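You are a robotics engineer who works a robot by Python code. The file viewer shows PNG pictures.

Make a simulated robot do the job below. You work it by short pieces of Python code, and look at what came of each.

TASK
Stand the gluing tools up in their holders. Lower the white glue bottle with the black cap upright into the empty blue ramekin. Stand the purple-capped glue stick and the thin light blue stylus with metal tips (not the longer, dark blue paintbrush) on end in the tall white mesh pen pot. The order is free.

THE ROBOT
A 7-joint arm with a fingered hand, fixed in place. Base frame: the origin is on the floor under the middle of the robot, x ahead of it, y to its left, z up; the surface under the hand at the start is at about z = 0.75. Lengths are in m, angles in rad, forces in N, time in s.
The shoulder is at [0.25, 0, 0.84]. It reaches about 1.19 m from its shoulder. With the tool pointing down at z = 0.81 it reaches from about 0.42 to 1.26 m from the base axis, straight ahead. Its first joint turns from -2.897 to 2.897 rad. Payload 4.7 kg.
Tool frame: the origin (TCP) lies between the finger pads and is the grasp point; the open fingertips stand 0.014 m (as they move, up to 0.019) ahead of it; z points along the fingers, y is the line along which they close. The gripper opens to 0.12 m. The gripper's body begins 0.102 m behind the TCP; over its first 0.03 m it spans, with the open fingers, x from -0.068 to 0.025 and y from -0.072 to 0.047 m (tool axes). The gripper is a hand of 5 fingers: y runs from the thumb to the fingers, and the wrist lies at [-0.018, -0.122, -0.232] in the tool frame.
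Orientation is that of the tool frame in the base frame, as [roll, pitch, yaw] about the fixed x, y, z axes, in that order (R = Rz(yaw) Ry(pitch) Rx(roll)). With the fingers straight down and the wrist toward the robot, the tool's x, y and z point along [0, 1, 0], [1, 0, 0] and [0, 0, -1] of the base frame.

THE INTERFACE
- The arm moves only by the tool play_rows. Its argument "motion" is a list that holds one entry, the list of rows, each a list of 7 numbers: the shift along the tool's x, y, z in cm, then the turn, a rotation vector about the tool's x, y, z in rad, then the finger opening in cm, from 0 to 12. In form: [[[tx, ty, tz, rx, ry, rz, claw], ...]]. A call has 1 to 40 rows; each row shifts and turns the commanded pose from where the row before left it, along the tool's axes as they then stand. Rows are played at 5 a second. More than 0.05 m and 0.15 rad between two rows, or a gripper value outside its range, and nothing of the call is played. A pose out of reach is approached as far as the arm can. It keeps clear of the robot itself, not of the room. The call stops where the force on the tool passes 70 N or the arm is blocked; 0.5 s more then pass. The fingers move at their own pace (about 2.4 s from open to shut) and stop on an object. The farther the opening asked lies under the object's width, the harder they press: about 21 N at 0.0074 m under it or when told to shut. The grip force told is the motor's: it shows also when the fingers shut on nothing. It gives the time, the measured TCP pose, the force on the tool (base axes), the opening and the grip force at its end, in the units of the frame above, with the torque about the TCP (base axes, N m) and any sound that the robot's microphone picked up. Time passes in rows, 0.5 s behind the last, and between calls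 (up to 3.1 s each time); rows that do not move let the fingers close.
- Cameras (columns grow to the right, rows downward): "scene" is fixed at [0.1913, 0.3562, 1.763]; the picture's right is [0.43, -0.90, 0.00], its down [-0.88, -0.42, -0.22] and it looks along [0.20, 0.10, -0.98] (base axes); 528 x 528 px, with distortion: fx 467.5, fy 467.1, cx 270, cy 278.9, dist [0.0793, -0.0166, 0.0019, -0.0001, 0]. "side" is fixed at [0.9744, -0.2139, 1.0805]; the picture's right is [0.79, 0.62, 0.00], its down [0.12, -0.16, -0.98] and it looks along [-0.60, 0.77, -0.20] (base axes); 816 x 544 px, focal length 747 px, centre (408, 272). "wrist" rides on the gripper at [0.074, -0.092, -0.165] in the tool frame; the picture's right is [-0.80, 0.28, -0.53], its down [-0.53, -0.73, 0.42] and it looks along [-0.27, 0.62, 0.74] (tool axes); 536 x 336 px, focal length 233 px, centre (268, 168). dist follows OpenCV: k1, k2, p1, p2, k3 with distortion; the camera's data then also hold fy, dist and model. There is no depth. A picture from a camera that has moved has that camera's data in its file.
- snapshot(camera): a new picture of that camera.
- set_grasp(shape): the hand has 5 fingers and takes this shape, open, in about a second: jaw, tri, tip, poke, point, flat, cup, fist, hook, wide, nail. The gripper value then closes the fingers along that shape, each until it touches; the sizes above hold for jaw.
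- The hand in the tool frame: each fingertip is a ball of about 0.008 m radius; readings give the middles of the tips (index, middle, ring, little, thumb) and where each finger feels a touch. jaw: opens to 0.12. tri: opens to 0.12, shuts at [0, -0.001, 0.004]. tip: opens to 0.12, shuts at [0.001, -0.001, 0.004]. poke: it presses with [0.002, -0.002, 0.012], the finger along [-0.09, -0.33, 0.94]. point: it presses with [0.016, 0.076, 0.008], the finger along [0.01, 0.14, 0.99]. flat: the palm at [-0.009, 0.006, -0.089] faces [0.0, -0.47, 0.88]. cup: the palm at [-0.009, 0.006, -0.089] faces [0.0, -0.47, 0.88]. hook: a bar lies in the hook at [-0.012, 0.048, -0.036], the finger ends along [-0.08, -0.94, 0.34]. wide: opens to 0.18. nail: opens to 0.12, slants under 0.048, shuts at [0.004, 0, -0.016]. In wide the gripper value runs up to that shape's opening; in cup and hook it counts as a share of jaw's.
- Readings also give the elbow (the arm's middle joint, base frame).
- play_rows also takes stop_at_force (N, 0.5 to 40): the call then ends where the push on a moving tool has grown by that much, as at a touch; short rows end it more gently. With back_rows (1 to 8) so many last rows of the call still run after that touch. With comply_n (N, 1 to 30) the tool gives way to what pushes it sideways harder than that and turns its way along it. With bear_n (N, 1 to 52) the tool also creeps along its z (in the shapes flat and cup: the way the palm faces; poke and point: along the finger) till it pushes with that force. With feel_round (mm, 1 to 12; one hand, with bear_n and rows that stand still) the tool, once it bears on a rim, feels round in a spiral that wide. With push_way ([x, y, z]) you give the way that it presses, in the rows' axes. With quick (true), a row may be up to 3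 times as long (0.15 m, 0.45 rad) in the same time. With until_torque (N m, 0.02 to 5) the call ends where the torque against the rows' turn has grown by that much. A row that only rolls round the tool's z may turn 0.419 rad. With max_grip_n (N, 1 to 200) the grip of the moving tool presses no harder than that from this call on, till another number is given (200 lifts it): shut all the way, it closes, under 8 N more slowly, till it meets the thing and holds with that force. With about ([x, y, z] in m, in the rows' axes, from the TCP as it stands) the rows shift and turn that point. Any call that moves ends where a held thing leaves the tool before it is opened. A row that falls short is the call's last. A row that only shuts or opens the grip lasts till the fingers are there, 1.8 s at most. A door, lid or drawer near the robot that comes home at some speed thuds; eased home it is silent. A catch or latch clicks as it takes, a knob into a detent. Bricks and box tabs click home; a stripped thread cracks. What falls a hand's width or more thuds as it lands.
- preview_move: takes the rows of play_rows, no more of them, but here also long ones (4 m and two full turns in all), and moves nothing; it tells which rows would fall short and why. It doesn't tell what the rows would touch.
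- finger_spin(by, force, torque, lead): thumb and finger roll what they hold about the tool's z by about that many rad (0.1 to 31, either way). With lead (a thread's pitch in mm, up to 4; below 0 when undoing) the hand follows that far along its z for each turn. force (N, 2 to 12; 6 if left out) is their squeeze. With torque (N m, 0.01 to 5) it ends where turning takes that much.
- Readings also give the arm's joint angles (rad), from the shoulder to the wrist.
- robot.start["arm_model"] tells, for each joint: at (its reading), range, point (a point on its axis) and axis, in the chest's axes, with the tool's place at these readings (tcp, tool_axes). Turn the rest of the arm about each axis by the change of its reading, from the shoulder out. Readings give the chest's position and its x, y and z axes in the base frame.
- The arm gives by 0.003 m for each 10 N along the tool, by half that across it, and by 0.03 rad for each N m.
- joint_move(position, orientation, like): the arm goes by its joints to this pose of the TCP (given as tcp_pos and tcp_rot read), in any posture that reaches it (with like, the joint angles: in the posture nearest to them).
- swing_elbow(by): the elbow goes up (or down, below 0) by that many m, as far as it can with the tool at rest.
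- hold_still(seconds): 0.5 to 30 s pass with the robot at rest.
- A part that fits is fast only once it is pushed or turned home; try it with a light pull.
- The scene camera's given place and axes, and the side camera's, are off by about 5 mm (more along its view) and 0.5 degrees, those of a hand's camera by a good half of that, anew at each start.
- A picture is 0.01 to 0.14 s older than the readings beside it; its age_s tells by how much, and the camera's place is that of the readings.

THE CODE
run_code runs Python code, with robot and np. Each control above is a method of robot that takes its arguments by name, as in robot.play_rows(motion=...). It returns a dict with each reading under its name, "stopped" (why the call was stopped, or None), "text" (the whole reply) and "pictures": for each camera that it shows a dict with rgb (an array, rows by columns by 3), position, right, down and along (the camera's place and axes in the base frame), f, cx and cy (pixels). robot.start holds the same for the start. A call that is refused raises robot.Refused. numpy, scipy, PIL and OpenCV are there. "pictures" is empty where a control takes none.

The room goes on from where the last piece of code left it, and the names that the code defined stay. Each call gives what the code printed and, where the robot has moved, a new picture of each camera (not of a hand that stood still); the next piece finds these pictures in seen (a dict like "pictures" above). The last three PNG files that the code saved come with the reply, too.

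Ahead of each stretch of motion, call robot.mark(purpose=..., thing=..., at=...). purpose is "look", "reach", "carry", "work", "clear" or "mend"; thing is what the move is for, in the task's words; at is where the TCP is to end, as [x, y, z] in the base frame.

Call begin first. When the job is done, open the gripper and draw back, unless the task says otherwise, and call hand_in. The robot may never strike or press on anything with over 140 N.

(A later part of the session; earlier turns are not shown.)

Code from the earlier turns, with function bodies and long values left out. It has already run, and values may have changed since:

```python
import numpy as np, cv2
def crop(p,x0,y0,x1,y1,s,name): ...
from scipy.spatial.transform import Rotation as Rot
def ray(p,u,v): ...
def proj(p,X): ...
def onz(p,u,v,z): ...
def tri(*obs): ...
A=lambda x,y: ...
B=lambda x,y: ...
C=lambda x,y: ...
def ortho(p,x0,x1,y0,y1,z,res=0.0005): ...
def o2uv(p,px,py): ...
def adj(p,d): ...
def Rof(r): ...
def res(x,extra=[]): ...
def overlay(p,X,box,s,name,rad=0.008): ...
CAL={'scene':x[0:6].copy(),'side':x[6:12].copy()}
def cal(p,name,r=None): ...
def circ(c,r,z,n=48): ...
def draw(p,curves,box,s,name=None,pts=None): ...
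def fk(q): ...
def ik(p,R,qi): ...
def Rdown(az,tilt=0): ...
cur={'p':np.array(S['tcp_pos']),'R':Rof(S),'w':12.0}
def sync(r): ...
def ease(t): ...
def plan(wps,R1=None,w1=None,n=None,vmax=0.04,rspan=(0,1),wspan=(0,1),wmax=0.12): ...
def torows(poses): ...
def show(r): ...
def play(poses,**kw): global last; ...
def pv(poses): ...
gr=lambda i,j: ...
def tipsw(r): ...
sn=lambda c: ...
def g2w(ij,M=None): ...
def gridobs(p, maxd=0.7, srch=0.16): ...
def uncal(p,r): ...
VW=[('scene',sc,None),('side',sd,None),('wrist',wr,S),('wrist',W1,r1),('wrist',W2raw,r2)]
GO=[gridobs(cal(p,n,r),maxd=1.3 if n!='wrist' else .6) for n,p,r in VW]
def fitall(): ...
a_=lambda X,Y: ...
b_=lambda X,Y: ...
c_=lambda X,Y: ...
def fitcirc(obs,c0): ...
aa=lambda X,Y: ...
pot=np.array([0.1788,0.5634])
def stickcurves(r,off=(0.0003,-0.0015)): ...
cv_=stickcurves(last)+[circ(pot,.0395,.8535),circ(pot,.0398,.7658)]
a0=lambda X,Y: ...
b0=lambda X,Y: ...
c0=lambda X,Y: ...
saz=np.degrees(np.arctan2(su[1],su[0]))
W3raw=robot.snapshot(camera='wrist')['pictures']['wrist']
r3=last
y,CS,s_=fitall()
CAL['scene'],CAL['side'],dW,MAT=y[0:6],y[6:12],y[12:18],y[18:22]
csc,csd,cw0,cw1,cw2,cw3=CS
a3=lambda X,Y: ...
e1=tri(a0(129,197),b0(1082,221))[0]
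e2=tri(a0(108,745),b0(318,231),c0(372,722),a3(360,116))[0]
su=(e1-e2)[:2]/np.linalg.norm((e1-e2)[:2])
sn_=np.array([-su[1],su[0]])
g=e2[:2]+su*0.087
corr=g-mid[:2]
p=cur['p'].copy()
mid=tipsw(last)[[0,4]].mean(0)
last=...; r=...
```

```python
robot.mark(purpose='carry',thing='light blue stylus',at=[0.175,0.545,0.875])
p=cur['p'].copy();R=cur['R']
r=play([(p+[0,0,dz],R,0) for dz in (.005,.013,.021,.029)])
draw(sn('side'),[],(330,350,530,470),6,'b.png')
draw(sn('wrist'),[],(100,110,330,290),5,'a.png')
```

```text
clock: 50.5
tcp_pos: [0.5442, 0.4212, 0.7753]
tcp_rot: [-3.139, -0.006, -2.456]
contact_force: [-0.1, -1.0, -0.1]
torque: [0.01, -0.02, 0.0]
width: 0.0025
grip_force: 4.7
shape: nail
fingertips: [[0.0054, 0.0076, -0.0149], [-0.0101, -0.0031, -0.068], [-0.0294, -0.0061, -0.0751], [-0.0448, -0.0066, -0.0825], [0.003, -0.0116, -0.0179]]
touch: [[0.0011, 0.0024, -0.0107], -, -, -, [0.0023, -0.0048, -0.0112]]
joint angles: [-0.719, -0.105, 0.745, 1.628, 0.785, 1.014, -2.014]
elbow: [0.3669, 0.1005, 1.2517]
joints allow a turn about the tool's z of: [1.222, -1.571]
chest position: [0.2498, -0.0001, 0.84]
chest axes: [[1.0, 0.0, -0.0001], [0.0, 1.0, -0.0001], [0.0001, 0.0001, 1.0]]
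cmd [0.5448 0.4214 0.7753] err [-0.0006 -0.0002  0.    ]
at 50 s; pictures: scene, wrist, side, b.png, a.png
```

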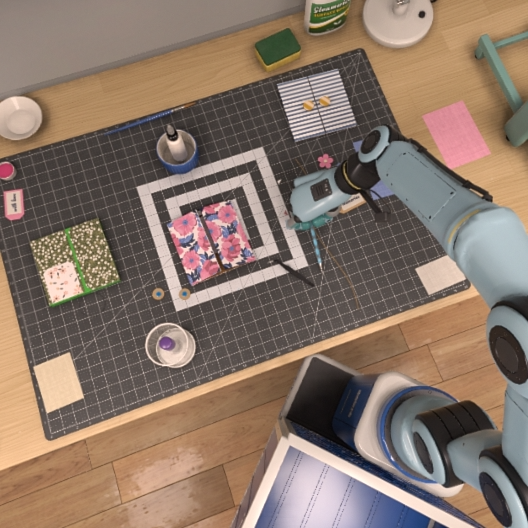

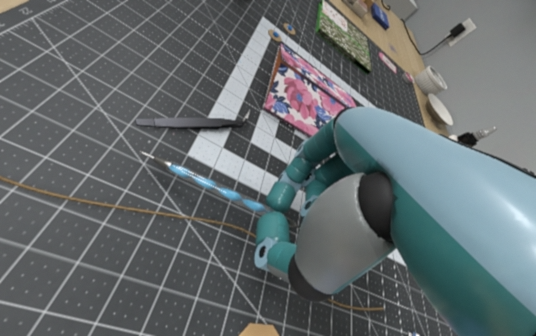

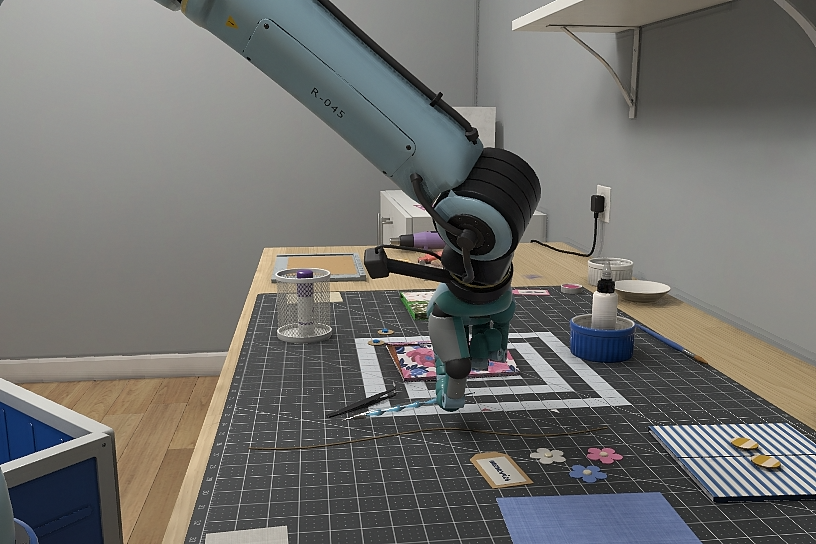

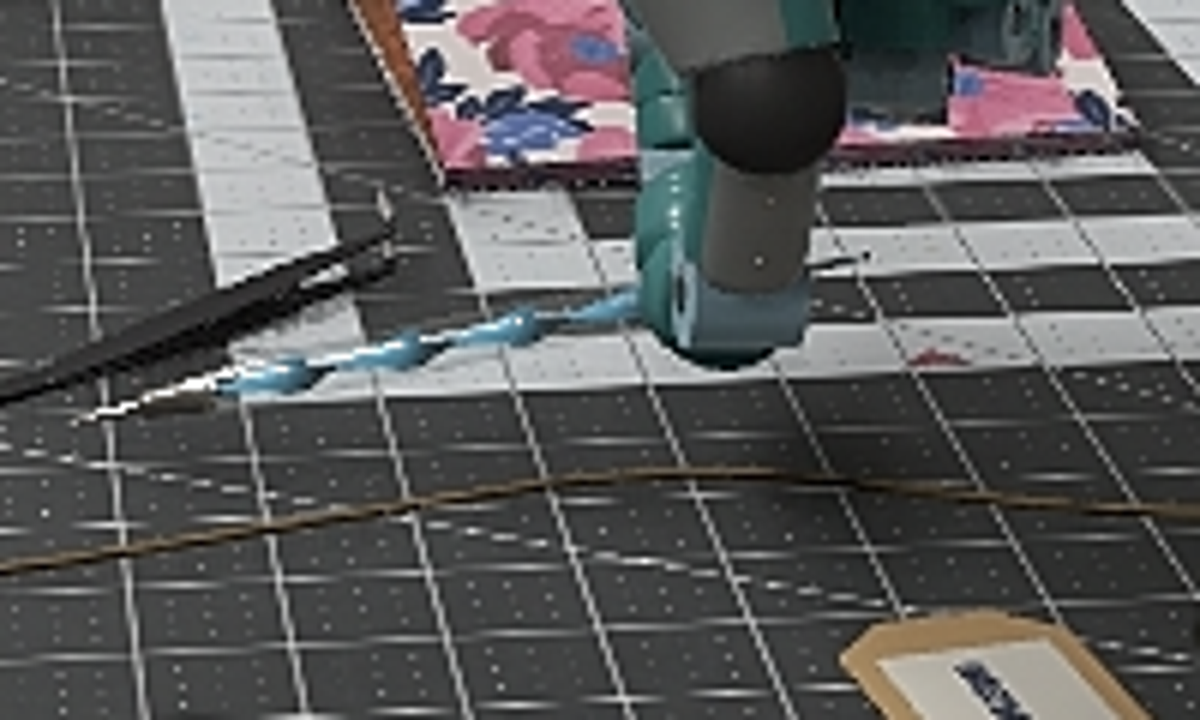

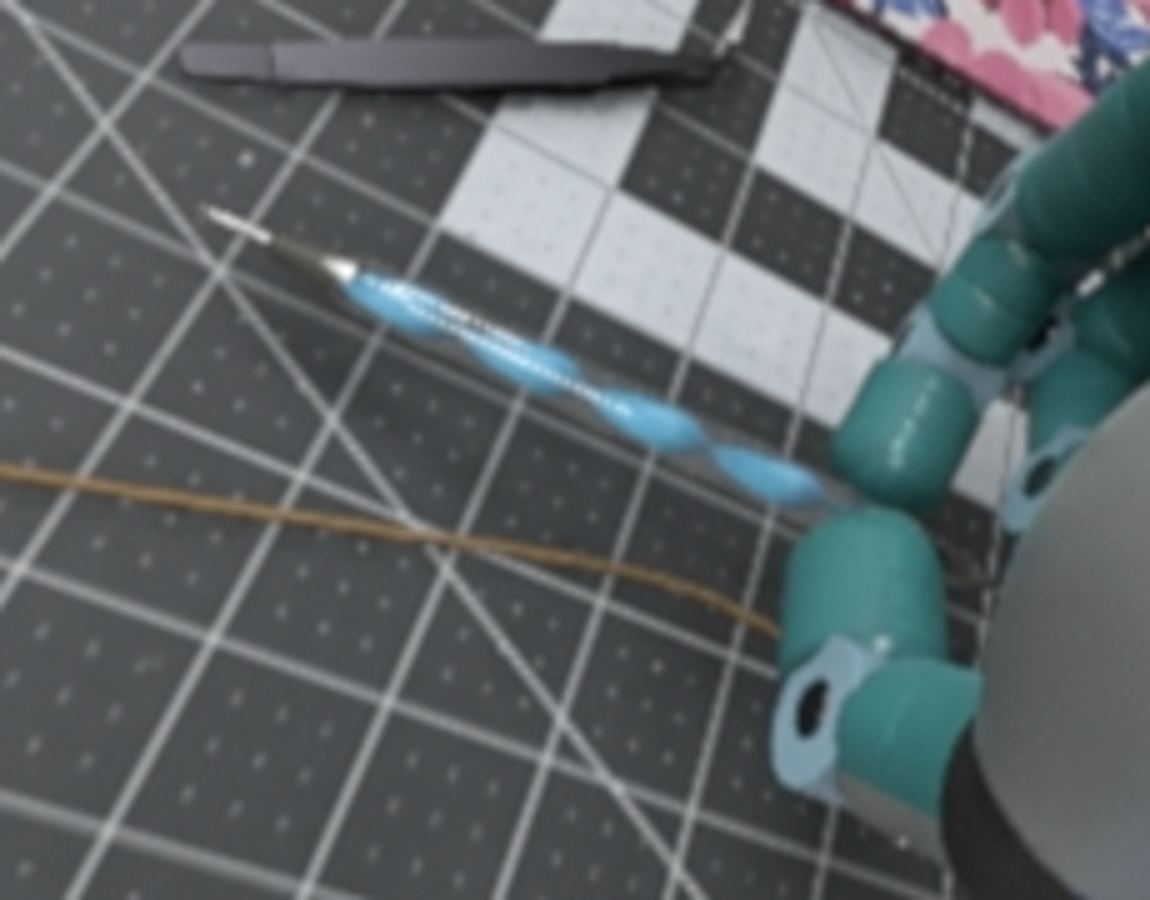

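```python
sdn,wn,scn=sn('side'),sn('wrist'),sn('scene')
bb=lambda X,Y:(sdn,330+X/6-.5,350+Y/6-.5); aw=lambda X,Y:(wn,100+X/5-.5,110+Y/5-.5)
T=tri(bb(72,424),aw(204,208)); Bn=tri(bb(220,392),aw(352,279)); print(T,Bn)
R=Rof(last); tc=np.array(last['tcp_pos'])
Tt=R.T@(T[0]-tc); Bt=R.T@(Bn[0]-tc); print(Tt,Bt)
o,d=ray(*bb(866,257)); ss=np.linspace(.6,.9,3000); Q=o+ss[:,None]*d; Qt=(Q-tc)@R
k=np.argmin(abs(Qt[:,1]-(-0.002-(Tt[1]+0.002)*0.29))); print('far',Qt[k],np.linalg.norm(Qt[k]-Tt))
ut=Tt-Qt[k]; ut/=np.linalg.norm(ut); print(ut,np.degrees(np.arcsin(ut[1:])))
print('crate',tri((sdn,113,431),(scn,284,421)),tri((sdn,113,431),(scn,313,356)))
# stick place in the pot
draw(scn,[],(140,315,202,375),14,'c.png'); draw(sdn,[],(268,260,340,350),11,'b.png'); draw(wn,[],(100,110,330,290),5,'a.png')
```

```text
(array([0.4547, 0.3496, 0.7616]), [0.0008, 0.0008]) (array([0.4751, 0.3648, 0.7682]), [0.0005, 0.0005])
[0.11452491 0.00128105 0.01438413] [0.08915087 0.00011313 0.00763477]
far [-0.02652604 -0.00297647 -0.01886953] 0.14498035183129235
[0.97289699 0.02936617 0.22936667] [ 1.68279925 13.25978808]
crate (array([0.1321, 0.2819, 0.6862]), [0.0108, 0.0108]) (array([0.2635, 0.2514, 0.7393]), [0.0491, 0.0491])
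at 50 s; pictures: c.png, b.png, a.png
```

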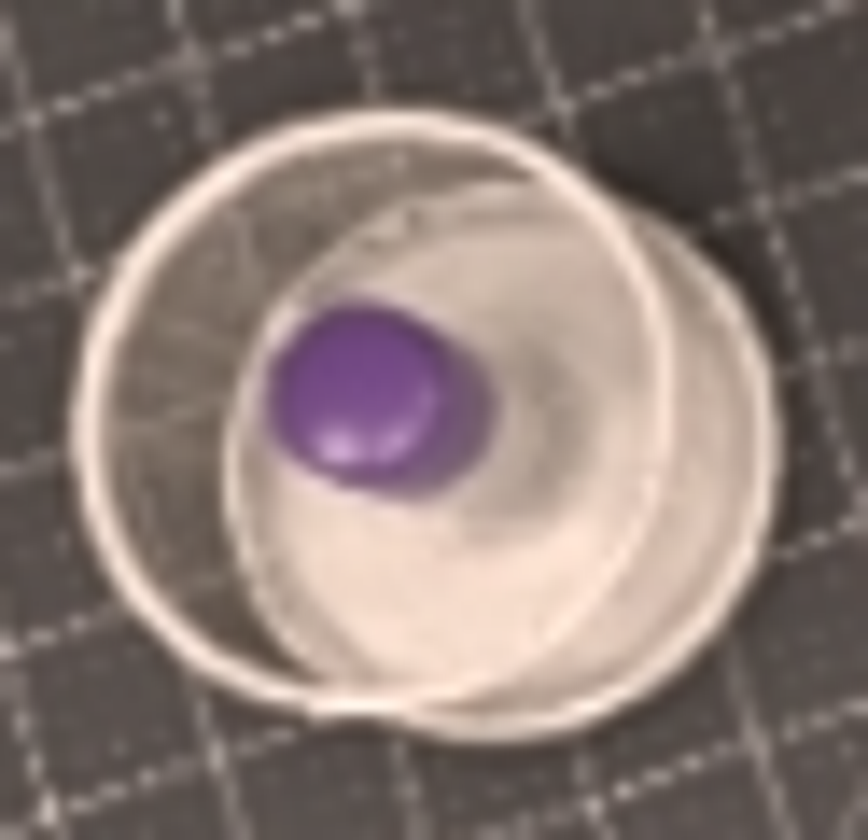

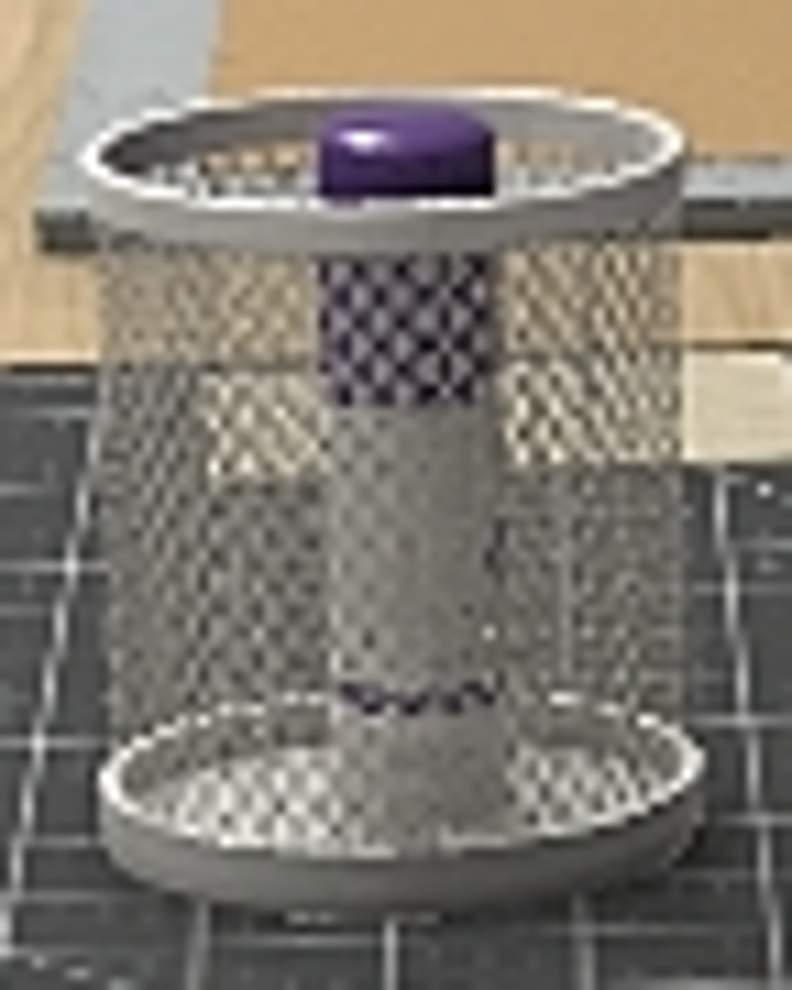

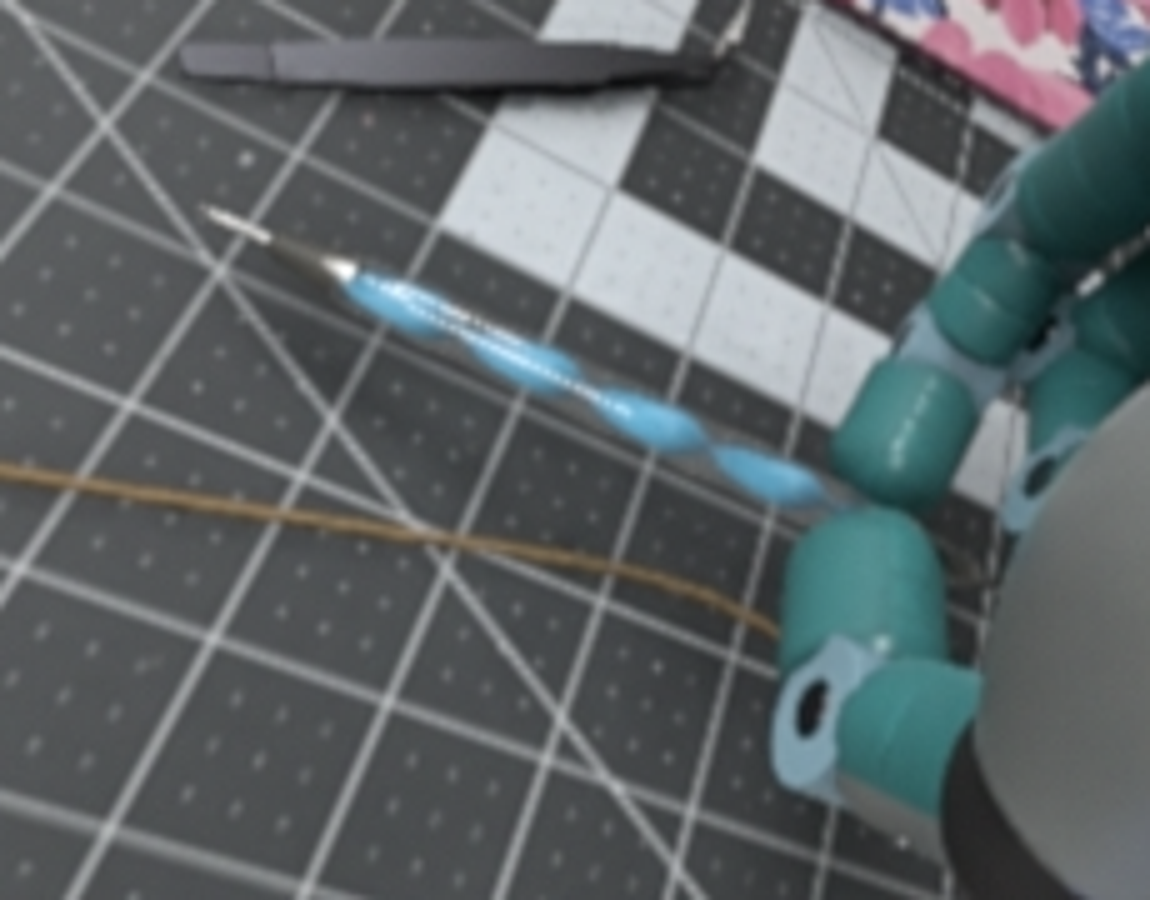

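```python
st2=tri((scn,140+355/14-.5,315+392/14-.5),(sdn,268+408/11-.5,260+122/11-.5)); print('stick',st2)
c14=lambda X,Y:(scn,140+X/14-.5,315+Y/14-.5); s11=lambda X,Y:(sdn,268+X/11-.5,260+Y/11-.5)
rim2=fitcirc([c14(*p) for p in [(395,123),(88,430),(360,703),(665,385),(180,205),(170,633),(590,200)]]+[s11(*p) for p in [(90,165),(676,145),(400,93),(330,208),(560,187)]],[*pot,.853,.04]); print(rim2)
stk2=st2[0][:2]; pot2=rim2[0][:2]; print(stk2-pot2,np.degrees(np.arctan2(*(stk2-pot2)[::-1])))
def Rfor(azin,lean,u):
    e=np.array([np.cos(np.radians(azin)),np.sin(np.radians(azin)),0]); dd=e*np.sin(np.radians(lean))+np.array([0,0,-1.])*np.cos(np.radians(lean))
    R=Rdown(azin+90,-(90+lean-np.degrees(np.arctan2(u[2],u[0]))))
    a=R@u; ax=np.cross(a,dd); return Rot.from_rotvec(ax/np.linalg.norm(ax)*np.arcsin(np.linalg.norm(ax))).as_matrix()@R,e
Rh,ein=Rfor(63,3,ut)
tiph=np.r_[stk2-0.025*ein[:2],0.876]; ph=tiph-Rh@Tt; print(ph,Rh.round(2))
ps=plan([[0.535,0.425,0.83],[0.44,0.46,0.945],[0.28,0.515,1.0],ph],Rh,0,vmax=0.032,rspan=(0.05,0.95),wmax=0.1)
print(len(ps)); q=np.array(last['joint angles'])
for p,R,_ in ps[1::2]:
    q,e=ik(p,R,q); print(p.round(3),(p+R@Tt).round(3),q.round(2))
Rf,_=Rfor(63,8,ut); pf=np.r_[stk2-0.018*ein[:2],0.759]-Rf@Tt; print(pf, 'cam',pf+Rf@[.074,-.092,-.165],'wrist',pf+Rf@[-.018,-.122,-.232])
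pv(ps+[(ph+(pf-ph)*k/4,Rf,0) for k in (1,2,3,4)])
```

```text
stick (array([0.1794, 0.568 , 0.8563]), [0.0002, 0.0002])
(array([0.1784, 0.5647, 0.8532, 0.0395]), np.float64(0.2))
[0.001  0.0033] 73.14160123226156
[0.16902853 0.55224813 0.99124318] [[-0.06 -0.89  0.45]
 [-0.17  0.46  0.87]
 [-0.98 -0.03 -0.18]]
25
[0.544 0.422 0.785] [0.455 0.35  0.77 ] [-0.72 -0.11  0.74  1.63  0.78  1.02 -2.  ]
[0.54  0.423 0.81 ] [0.452 0.351 0.789] [-0.72 -0.16  0.72  1.65  0.79  1.03 -2.02]
[0.529 0.427 0.847] [0.445 0.355 0.815] [-0.74 -0.25  0.71  1.68  0.82  1.01 -2.07]
[0.503 0.437 0.888] [0.425 0.366 0.84 ] [-0.78 -0.36  0.71  1.73  0.88  0.96 -2.14]
[0.465 0.451 0.927] [0.397 0.384 0.862] [-0.86 -0.5   0.72  1.79  0.95  0.88 -2.22]
[0.417 0.468 0.958] [0.36  0.408 0.878] [-0.98 -0.63  0.75  1.85  1.04  0.75 -2.33]
[0.365 0.486 0.982] [0.32  0.437 0.888] [-1.15 -0.77  0.82  1.88  1.15  0.57 -2.45]
[0.311 0.504 0.997] [0.28  0.467 0.893] [-1.34 -0.92  0.97  1.84  1.28  0.38 -2.6 ]
[0.261 0.521 1.   ] [0.242 0.496 0.889] [-1.52 -1.12  1.25  1.72  1.38  0.2  -2.74]
[0.219 0.536 0.998] [0.21  0.52  0.884] [-1.67 -1.31  1.52  1.58  1.38  0.07 -2.8 ]
[0.188 0.546 0.995] [0.185 0.537 0.88 ] [-1.77 -1.39  1.66  1.51  0.69 -0.03 -2.16]
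[0.171 0.552 0.992] [0.17  0.545 0.877] [-1.82 -1.34  1.64  1.51  0.7  -0.1  -2.17]
[0.16763573 0.5495146  0.87434992] cam [0.17261979 0.3545265  0.81849474] wrist [0.17008449 0.29028516 0.91708288]
every row is in reach
fingertips at the last pose, as now bent (base frame): [[0.153, 0.537, 0.87], [0.139, 0.486, 0.89], [0.139, 0.481, 0.911], [0.137, 0.475, 0.926], [0.17, 0.526, 0.873]]
at 50 s; pictures: scene, wrist, side
```

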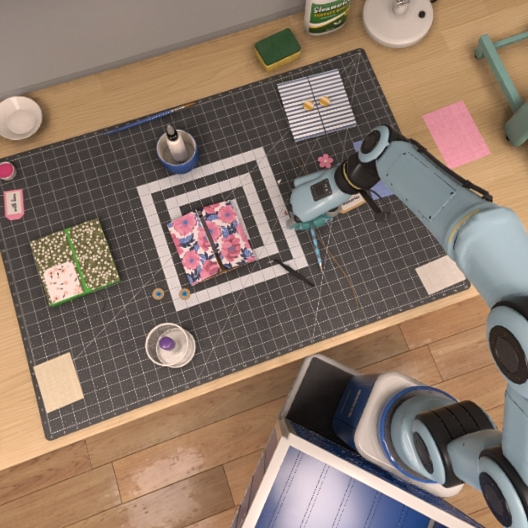

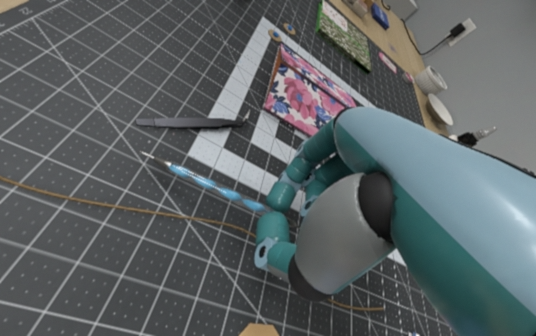

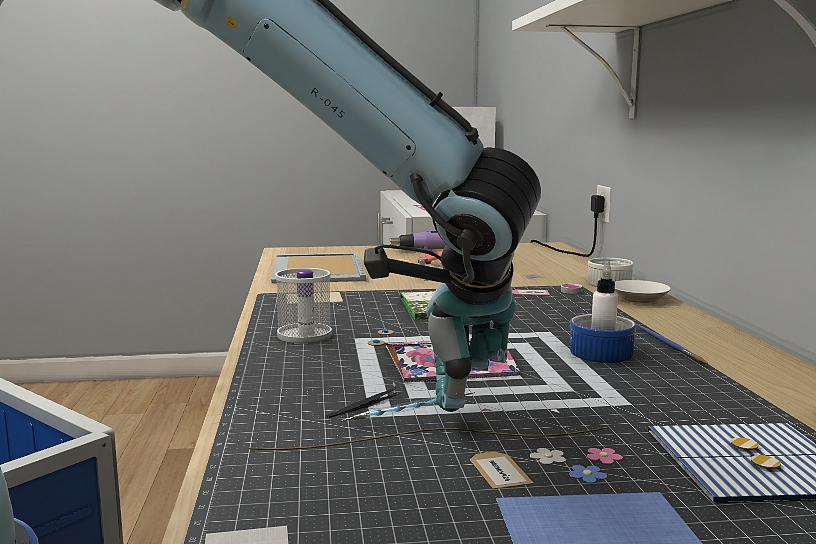

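```python
for az in (75,85,95):
    Rh,ein=Rfor(az,3,ut); tiph=np.r_[stk2-0.026*ein[:2],0.876]; ph=tiph-Rh@Tt
    ps=plan([[0.535,0.425,0.83],[0.44,0.46,0.945],[0.28,0.515,1.0],ph],Rh,0,vmax=0.032,rspan=(0.05,0.95),wmax=0.11)
    Rf,_=Rfor(az,8,ut); pf=np.r_[stk2-0.018*ein[:2],0.759]-Rf@Tt
    allp=ps+[(ph+(pf-ph)*k/4,Rh if k<3 else Rf,0) for k in (1,2,3,4)]
    q=np.array(last['joint angles']);Qs=[]
    for p,R,_ in allp:
        q,e=ik(p,R,q);Qs.append(q)
    Qs=np.array(Qs); print(az,len(ps),'max step',abs(np.diff(Qs,axis=0)).max(0).round(2)); print(Qs[[5,10,15,20,len(ps)-1,-1]].round(2)); print(fk(q)[2].round(2).tolist()); pv(allp)
```

```text
75 24 max step [0.08 0.17 0.22 0.12 0.09 0.07 0.12]
[[-0.73 -0.25  0.72  1.68  0.84  1.03 -2.11]
 [-0.89 -0.57  0.75  1.81  1.07  0.91 -2.41]
 [-1.26 -0.89  0.98  1.85  1.47  0.6  -2.91]
 [-1.58 -1.41  1.66  1.5   1.48  0.36 -3.  ]
 [-1.65 -1.38  1.66  1.48  1.47  0.3  -3.  ]
 [-1.71 -1.38  1.66  1.61  1.43  0.2  -3.  ]]
[[0.25, 0.0, 0.68], [0.25, -0.0, 0.84], [0.28, -0.24, 0.89], [0.27, -0.13, 1.11], [0.25, 0.01, 1.11], [0.21, 0.29, 1.02], [0.19, 0.35, 0.99]]
would fall short: row 21, 22, 25, 26, 27, 28 (row 21: joint 2, 3, 7 at its end (1 is at the shoulder); short by 0.008 m and 0.017 rad; another posture of the arm reaches the last pose)
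fingertips at the last pose, as now bent (base frame): [[0.159, 0.532, 0.871], [0.156, 0.48, 0.891], [0.157, 0.474, 0.911], [0.156, 0.469, 0.926], [0.178, 0.525, 0.873]]
85 24 max step [0.07 0.2  0.27 0.15 0.08 0.07 0.11]
[[-0.73 -0.24  0.72  1.67  0.85  1.06 -2.13]
 [-0.85 -0.54  0.76  1.79  1.1   1.   -2.49]
 [-1.15 -0.81  0.94  1.84  1.47  0.83 -3.  ]
 [-1.45 -1.35  1.66  1.44  1.43  0.66 -3.  ]
 [-1.51 -1.34  1.66  1.42  1.42  0.6  -3.  ]
 [-1.59 -1.36  1.66  1.57  1.39  0.46 -3.  ]]
[[0.25, 0.0, 0.68], [0.25, -0.0, 0.84], [0.25, -0.24, 0.89], [0.25, -0.12, 1.11], [0.25, 0.02, 1.11], [0.24, 0.3, 1.03], [0.21, 0.36, 1.0]]
would fall short: row 20, 21, 22, 25, 26, 27, 28 (row 20: joint 3, 7 at its end (1 is at the shoulder); short by 0.007 m and 0.035 rad; another posture of the arm reaches the last pose)
fingertips at the last pose, as now bent (base frame): [[0.165, 0.529, 0.871], [0.171, 0.477, 0.891], [0.173, 0.472, 0.911], [0.174, 0.466, 0.926], [0.185, 0.526, 0.873]]
95 26 max step [0.06 0.18 0.26 0.15 0.06 0.07 0.1 ]
[[-0.72 -0.21  0.72  1.66  0.84  1.07 -2.13]
 [-0.79 -0.45  0.75  1.74  1.06  1.1  -2.47]
 [-1.   -0.67  0.86  1.82  1.37  1.05 -2.94]
 [-1.26 -1.26  1.66  1.35  1.41  0.98 -3.  ]
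 [-1.4  -1.25  1.66  1.33  1.38  0.87 -3.  ]
 [-1.48 -1.27  1.66  1.48  1.35  0.71 -3.  ]]
[[0.25, 0.0, 0.68], [0.25, -0.0, 0.84], [0.23, -0.23, 0.91], [0.24, -0.1, 1.12], [0.25, 0.04, 1.12], [0.28, 0.32, 1.04], [0.24, 0.37, 1.01]]
would fall short: row 21, 22, 23, 26, 27, 28, 29, 30 (row 21: joint 3, 7 at its end (1 is at the shoulder); short by 0.01 m and 0.052 rad; another posture of the arm reaches the last pose)
fingertips at the last pose, as now bent (base frame): [[0.172, 0.528, 0.871], [0.187, 0.477, 0.891], [0.19, 0.472, 0.911], [0.191, 0.467, 0.926], [0.192, 0.528, 0.874]]
at 50 s; pictures: scene, wrist, side
```

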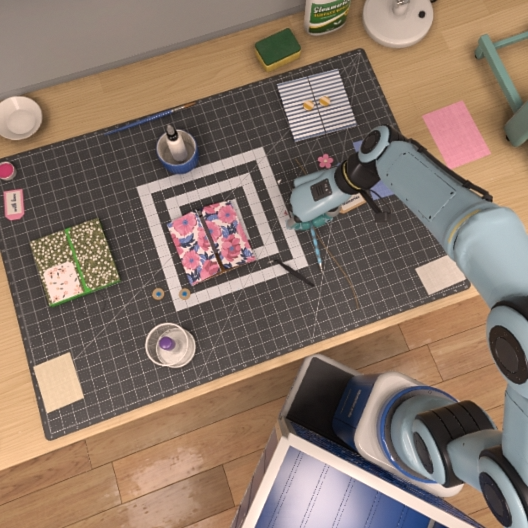

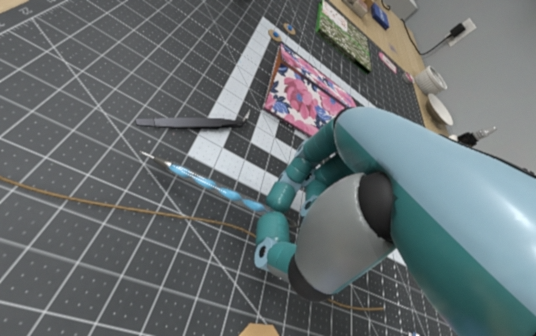

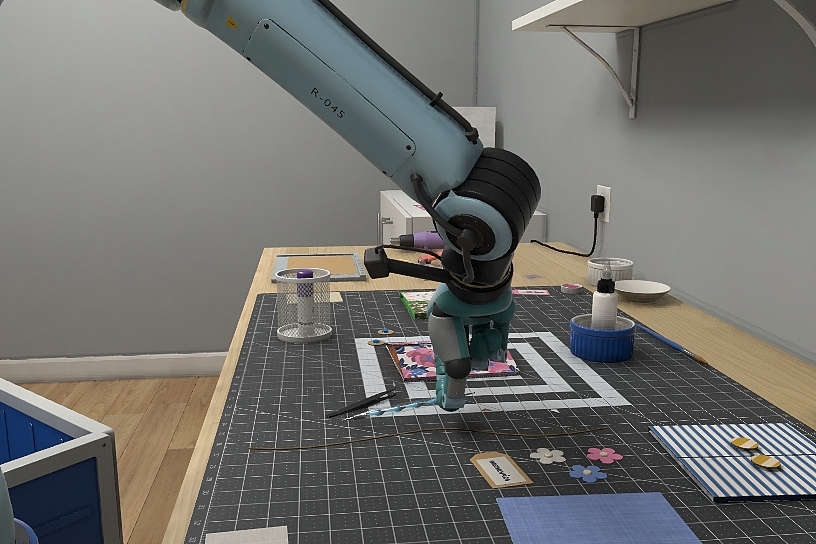

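```python
az=62
Rh,ein=Rfor(az,3,ut); tiph=np.r_[stk2-0.026*ein[:2],0.884]; ph=tiph-Rh@Tt
Rf,_=Rfor(az,8,ut); pf=np.r_[stk2-0.018*ein[:2],0.759]-Rf@Tt
Rl=Rdown(saz+90,-14); pl=np.array([0.51,0.435,0.90])
lift=plan([[0.541,0.423,0.82],pl],Rl,0,vmax=0.028,rspan=(0.2,1))
q=np.array(last['joint angles'])
for p,R,_ in lift: q,e=ik(p,R,q)
ql=q; print(len(lift),ql.round(2))
qh,e=ik(ph,Rh,np.array([-1.8,-0.7,0.9,2.1,0.1,-0.6,-1.5])); print(qh.round(2),e,fk(qh)[2].round(2).tolist())
for t in np.linspace(0,1,11):
    p,R,_=fk(ql+(qh-ql)*t); print(round(t,1),p.round(3),(p+R@Tt).round(3),(R@ut).round(2))
q=qh
for k in (1,2,3,4):
    q,e=ik(ph+(pf-ph)*k/4,Rh if k<3 else Rf,q); print(q.round(2))
print(fk(q)[2].round(2).tolist())
```

```text
8 [-0.8  -0.34  0.67  1.71  0.79  0.96 -1.97]
[-1.84 -0.65  0.78  2.04  0.25 -0.45 -1.69] 0.0001322075918528696 [[0.25, 0.0, 0.68], [0.25, -0.0, 0.84], [0.29, -0.14, 1.03], [0.27, -0.07, 1.27], [0.23, 0.06, 1.23], [0.17, 0.3, 1.06], [0.16, 0.36, 1.05]]
0.0 [0.51  0.435 0.9  ] [0.426 0.367 0.858] [-0.7  -0.55 -0.46]
0.1 [0.491 0.454 0.89 ] [0.414 0.385 0.84 ] [-0.64 -0.56 -0.53]
0.2 [0.47  0.473 0.886] [0.401 0.403 0.825] [-0.56 -0.56 -0.61]
0.3 [0.447 0.492 0.886] [0.387 0.422 0.815] [-0.47 -0.55 -0.69]
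0.4 [0.421 0.51  0.89 ] [0.371 0.443 0.811] [-0.37 -0.53 -0.76]
0.5 [0.39  0.528 0.9  ] [0.352 0.465 0.811] [-0.27 -0.48 -0.83]
0.6 [0.355 0.543 0.913] [0.328 0.487 0.816] [-0.18 -0.41 -0.89]
0.7 [0.315 0.554 0.931] [0.297 0.508 0.827] [-0.1  -0.32 -0.94]
0.8 [0.27  0.561 0.951] [0.26  0.526 0.842] [-0.03 -0.21 -0.98]
0.9 [0.22  0.56  0.974] [0.217 0.539 0.861] [ 0.01 -0.09 -1.  ]
1.0 [0.168 0.552 0.999] [0.167 0.545 0.884] [ 0.02  0.05 -1.  ]
[-1.84 -0.64  0.83  2.05  0.22 -0.52 -1.66]
[-1.84 -0.63  0.89  2.06  0.2  -0.6  -1.63]
[-1.85 -0.61  0.99  2.06  0.18 -0.79 -1.66]
[-1.85 -0.58  1.04  2.05  0.17 -0.86 -1.64]
[[0.25, 0.0, 0.68], [0.25, -0.0, 0.84], [0.29, -0.13, 1.04], [0.25, 0.01, 1.24], [0.21, 0.13, 1.16], [0.17, 0.29, 0.92], [0.15, 0.36, 0.91]]
at 50 s; pictures: none, as the robot has not moved
```

```python
tiph=np.r_[stk2-0.026*ein[:2],0.903]; ph=tiph-Rh@Tt
pl=np.array([0.505,0.437,0.93])
robot.mark(purpose='carry',thing='light blue stylus',at=[float(v) for v in pf])
r=play(plan([[0.541,0.423,0.825],pl],Rl,0,vmax=0.028,rspan=(0.2,1)))
ql=np.array(last['joint angles'])
qh,e=ik(ph,Rh,np.array([-1.84,-0.65,0.78,2.04,0.25,-0.45,-1.69]))
tt=np.array([fk(ql+(qh-ql)*t)[0]+fk(ql+(qh-ql)*t)[1]@Tt for t in np.linspace(0,1,11)]); print(tt.round(3))
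wn=sn('wrist'); draw(wn,[np.array(last['tcp_pos'])+np.array([Tt,Tt-0.14*ut])@Rof(last).T],(100,110,330,290),5,'a.png')
```

```text
clock: 52.6
tcp_pos: [0.5058, 0.4359, 0.9287]
tcp_rot: [3.141, 0.241, -2.445]
contact_force: [0.0, -0.1, -0.4]
torque: [-0.02, -0.04, 0.02]
width: 0.0025
grip_force: 5.0
shape: nail
fingertips: [[0.0054, 0.0076, -0.0149], [-0.0101, -0.0031, -0.068], [-0.0294, -0.0061, -0.0751], [-0.0448, -0.0066, -0.0825], [0.003, -0.0116, -0.0179]]
touch: [[0.0016, 0.0014, -0.01], -, -, -, [0.0019, -0.0051, -0.0109]]
joint angles: [-0.805, -0.349, 0.635, 1.691, 0.756, 1.0, -1.915]
elbow: [0.2714, 0.0167, 1.2902]
joints allow a turn about the tool's z of: [0.873, -1.745]
chest position: [0.2498, -0.0001, 0.84]
chest axes: [[1.0, 0.0, -0.0001], [0.0, 1.0, -0.0001], [0.0001, 0.0001, 1.0]]
cmd [0.505 0.437 0.93 ] err [ 0.0008 -0.0011 -0.0013]
[[0.423 0.367 0.888]
 [0.409 0.387 0.869]
 [0.396 0.407 0.854]
 [0.382 0.427 0.843]
 [0.365 0.448 0.837]
 [0.345 0.47  0.837]
 [0.32  0.491 0.841]
 [0.291 0.511 0.85 ]
 [0.255 0.528 0.864]
 [0.214 0.54  0.881]
 [0.167 0.545 0.903]]
at 53 s; pictures: scene, wrist, side, a.png
```

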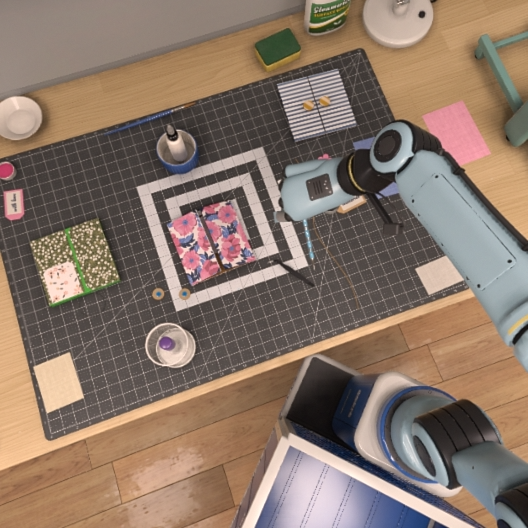

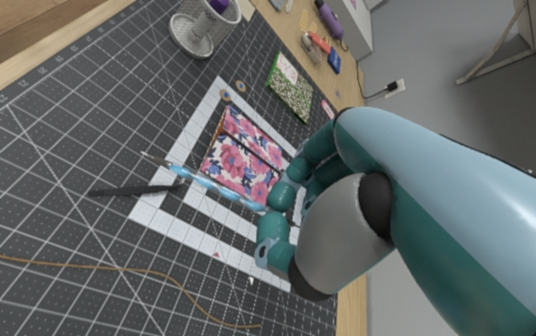

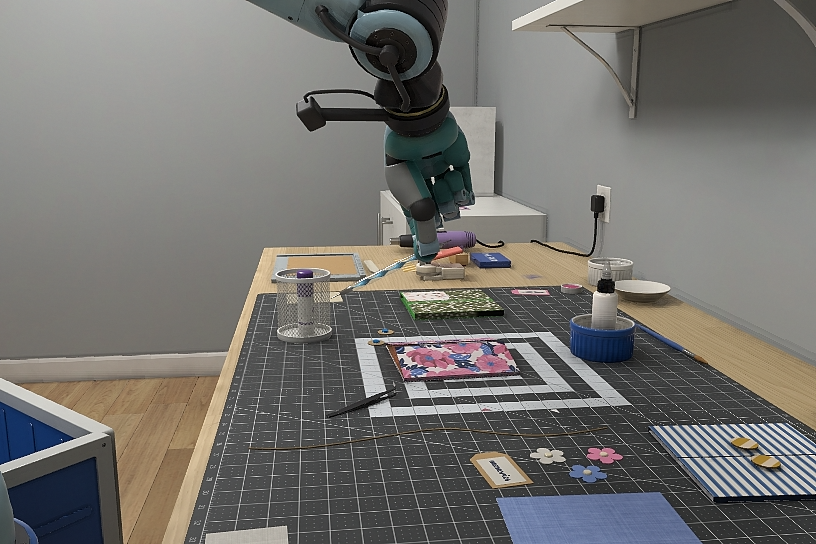

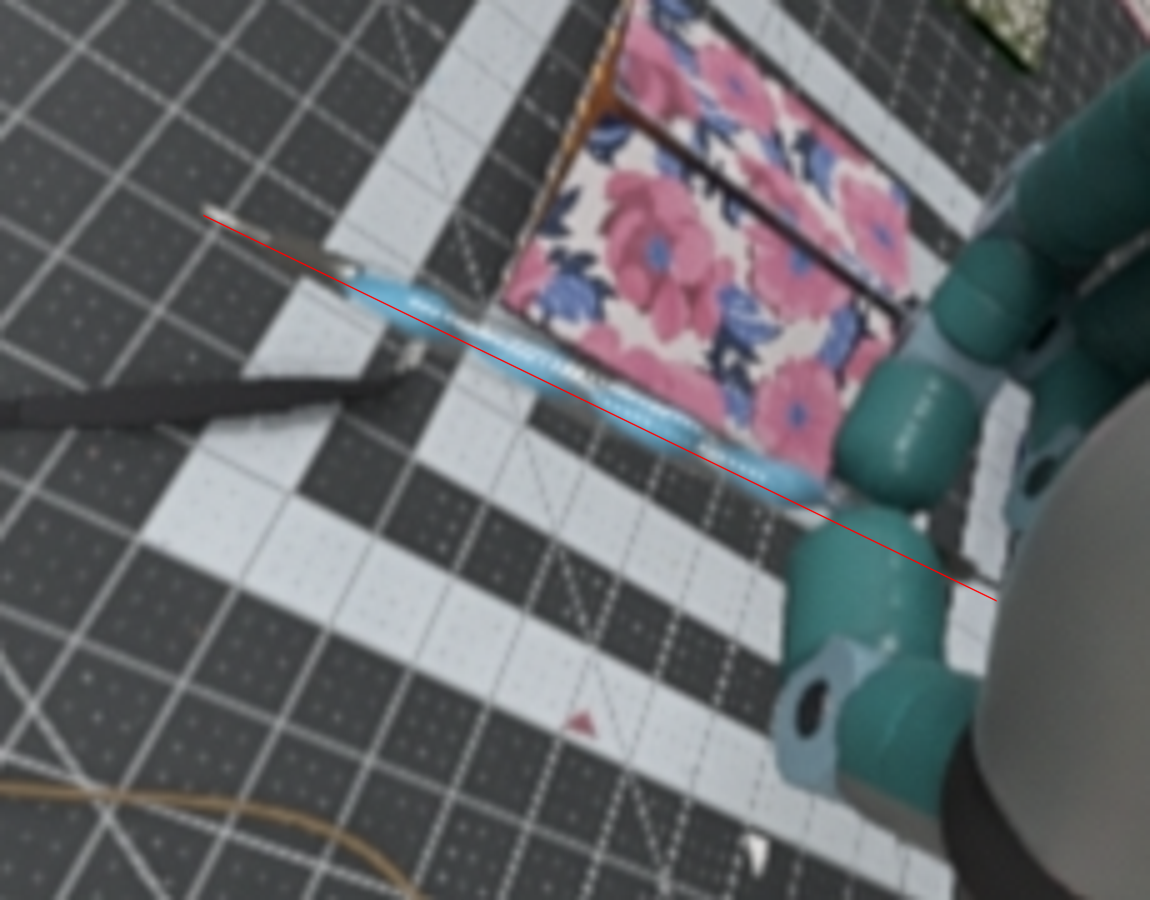

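```python
r=robot.joint_move(position=[float(v) for v in ph],orientation=[float(v) for v in Rot.from_matrix(Rh).as_euler('xyz')],like=[float(v) for v in qh]); show(r); last=r
cur['p'],cur['R']=ph.copy(),Rh.copy()
def stycurve(r): return np.array(r['tcp_pos'])+np.array([Tt,Tt-0.144*ut])@Rof(r).T
cv_=[stycurve(last),circ(pot2,.0395,.8532),circ(stk2,.012,.853)]
sdn,wn,scn=sn('side'),sn('wrist'),sn('scene')
draw(sdn,cv_,(240,120,360,350),5,'b.png'); draw(wn,cv_,(20,60,330,290),4,'a.png'); draw(scn,cv_,(110,300,220,400),9,'c.png')
```

```text
Traceback (most recent call last):
  File "code31", line 2, in <module>
    r=robot.joint_move(position=[float(v) for v in ph],orientation=[float(v) for v in Rot.from_matrix(Rh).as_euler('xyz')],like=[float(v) for v in qh]); show(r); last=r
Refused: it found no way there; nothing moved
at 53 s; pictures: scene, wrist, side
```

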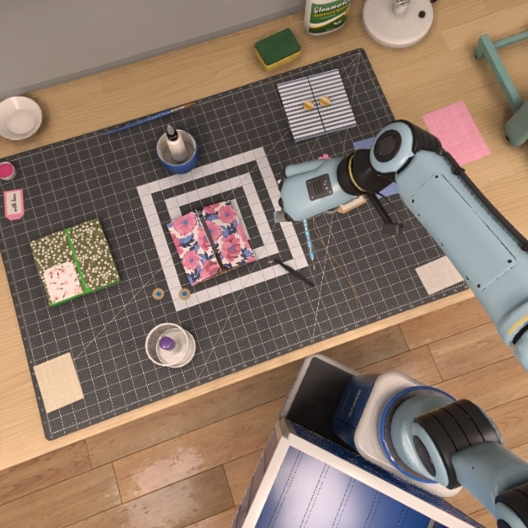

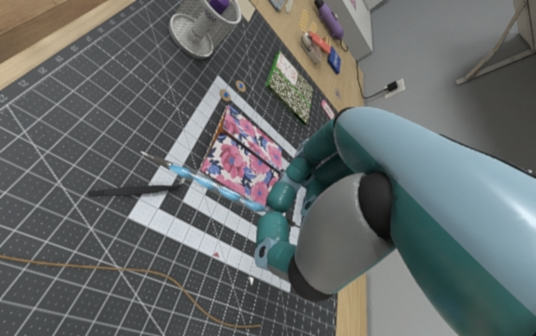

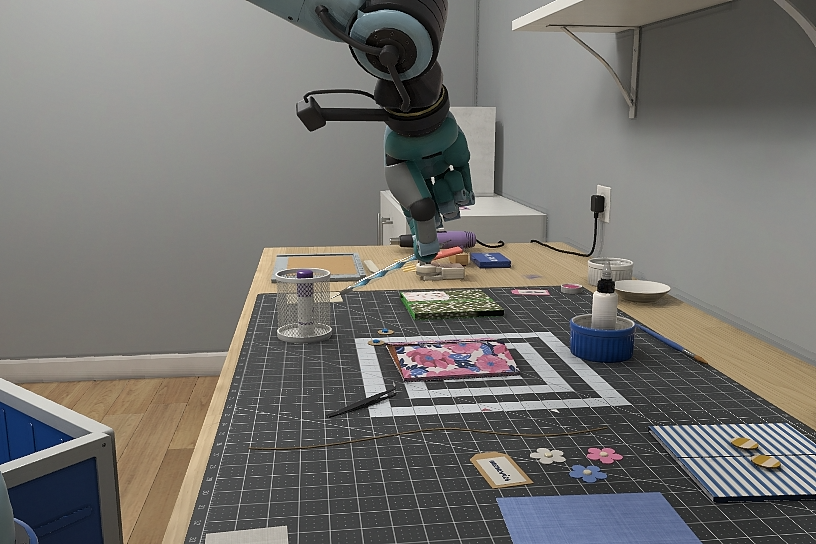

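```python
for az in (54,56,58,60):
    Rh,ein=Rfor(az,3,ut); tiph=np.r_[stk2-0.026*ein[:2],0.885]; ph=tiph-Rh@Tt
    print(az,ik(ph,Rh,qh)[0].round(2))
az=57
Rh,ein=Rfor(az,3,ut); tiph=np.r_[stk2-0.026*ein[:2],0.882]; ph=tiph-Rh@Tt
qh,_=ik(ph,Rh,qh)
sync(last); ql=np.array(last['joint angles']); ql,_=ik(cur['p'],cur['R'],ql)
N=20; ps=[]
for i in range(1,N+1):
    t=i/N; s=np.full(7,ease(t)); s[[4,6]]=ease(min(1,t/0.7))
    p,R,_=fk(ql+(qh-ql)*s)
    u=ease(t); p=p+[0,0,0.05*np.sin(np.pi*u**1.5)]
    ps.append((p,Rot.from_matrix(R).as_matrix(),0))
rows=np.array(torows(ps)); print(np.linalg.norm(rows[:,:3],axis=1).round(1),np.linalg.norm(rows[:,3:6],axis=1).round(2))
q=ql
for p,R,_ in ps:
    q,e=ik(p,R,q); print(p.round(3),(p+R@Tt).round(3),q.round(2))
Rf,_=Rfor(az,8,ut); pf=np.r_[stk2-0.018*ein[:2],0.759]-Rf@Tt
pv(ps+[(ph+(pf-ph)*k/4,Rh if k<3 else Rf,0) for k in (1,2,3,4)])
```

```text
54 [-1.95 -0.54  0.67  2.07  0.69 -0.58 -2.03]
56 [-1.92 -0.56  0.69  2.07  0.6  -0.54 -1.96]
58 [-1.9  -0.59  0.72  2.06  0.5  -0.5  -1.89]
60 [-1.87 -0.63  0.75  2.05  0.38 -0.47 -1.8 ]
[0.2 0.7 1.1 1.4 1.7 2.  2.4 2.7 3.  3.2 3.2 3.2 3.1 2.8 2.6 2.2 1.9 1.4
 0.9 0.3] [0.01 0.03 0.04 0.05 0.07 0.08 0.09 0.09 0.1  0.1  0.1  0.1  0.09 0.08
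 0.07 0.07 0.05 0.04 0.03 0.01]
[0.504 0.438 0.928] [0.421 0.369 0.886] [-0.81 -0.35  0.64  1.69  0.75  0.99 -1.92]
[0.5   0.443 0.926] [0.419 0.374 0.881] [-0.84 -0.36  0.64  1.7   0.74  0.96 -1.91]
[0.494 0.451 0.923] [0.415 0.382 0.875] [-0.87 -0.37  0.65  1.71  0.73  0.91 -1.91]
[0.485 0.462 0.922] [0.409 0.392 0.869] [-0.92 -0.38  0.65  1.72  0.71  0.85 -1.9 ]
[0.473 0.475 0.922] [0.403 0.404 0.864] [-0.98 -0.4   0.66  1.73  0.68  0.78 -1.89]
[0.459 0.489 0.925] [0.394 0.418 0.86 ] [-1.04 -0.42  0.66  1.74  0.64  0.7  -1.88]
[0.441 0.504 0.931] [0.384 0.434 0.859] [-1.12 -0.43  0.66  1.76  0.6   0.62 -1.86]
[0.421 0.519 0.939] [0.371 0.451 0.861] [-1.19 -0.45  0.66  1.77  0.55  0.52 -1.83]
[0.398 0.534 0.951] [0.356 0.468 0.865] [-1.27 -0.47  0.66  1.79  0.49  0.43 -1.79]
[0.372 0.547 0.963] [0.339 0.485 0.871] [-1.36 -0.49  0.65  1.82  0.41  0.33 -1.74]
[0.344 0.557 0.975] [0.319 0.501 0.877] [-1.44 -0.5   0.63  1.86  0.3   0.22 -1.65]
[0.314 0.565 0.986] [0.296 0.516 0.883] [-1.52 -0.51  0.63  1.89  0.04  0.12 -1.41]
[0.285 0.569 0.993] [0.273 0.527 0.887] [-1.6  -0.76  1.    1.68 -0.36  0.14 -1.02]
[0.257 0.57  0.998] [0.249 0.536 0.888] [-1.67 -0.98  1.3   1.51 -0.6   0.18 -0.79]
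[0.232 0.569 1.   ] [0.226 0.542 0.888] [-1.74 -1.17  1.54  1.39 -0.77  0.21 -0.64]
[0.21  0.565 1.   ] [0.206 0.545 0.886] [-1.79 -1.28  1.66  1.35 -0.99  0.22 -0.43]
[0.192 0.561 0.999] [0.189 0.546 0.885] [-1.84 -1.3   1.66  1.4  -1.35  0.22 -0.07]
[0.178 0.557 0.998] [0.176 0.547 0.883] [-1.88 -1.31  1.66  1.43 -1.61  0.24  0.18]
[0.17  0.554 0.998] [0.168 0.546 0.882] [-1.9  -1.32  1.66  1.45 -1.76  0.26  0.32]
[0.167 0.553 0.997] [0.165 0.546 0.882] [-1.91 -1.32  1.66  1.46 -1.8   0.27  0.37]
every row is in reach
fingertips at the last pose, as now bent (base frame): [[0.15, 0.542, 0.871], [0.131, 0.493, 0.891], [0.13, 0.487, 0.911], [0.127, 0.482, 0.926], [0.166, 0.53, 0.874]]
at 53 s; pictures: scene, wrist, side
```

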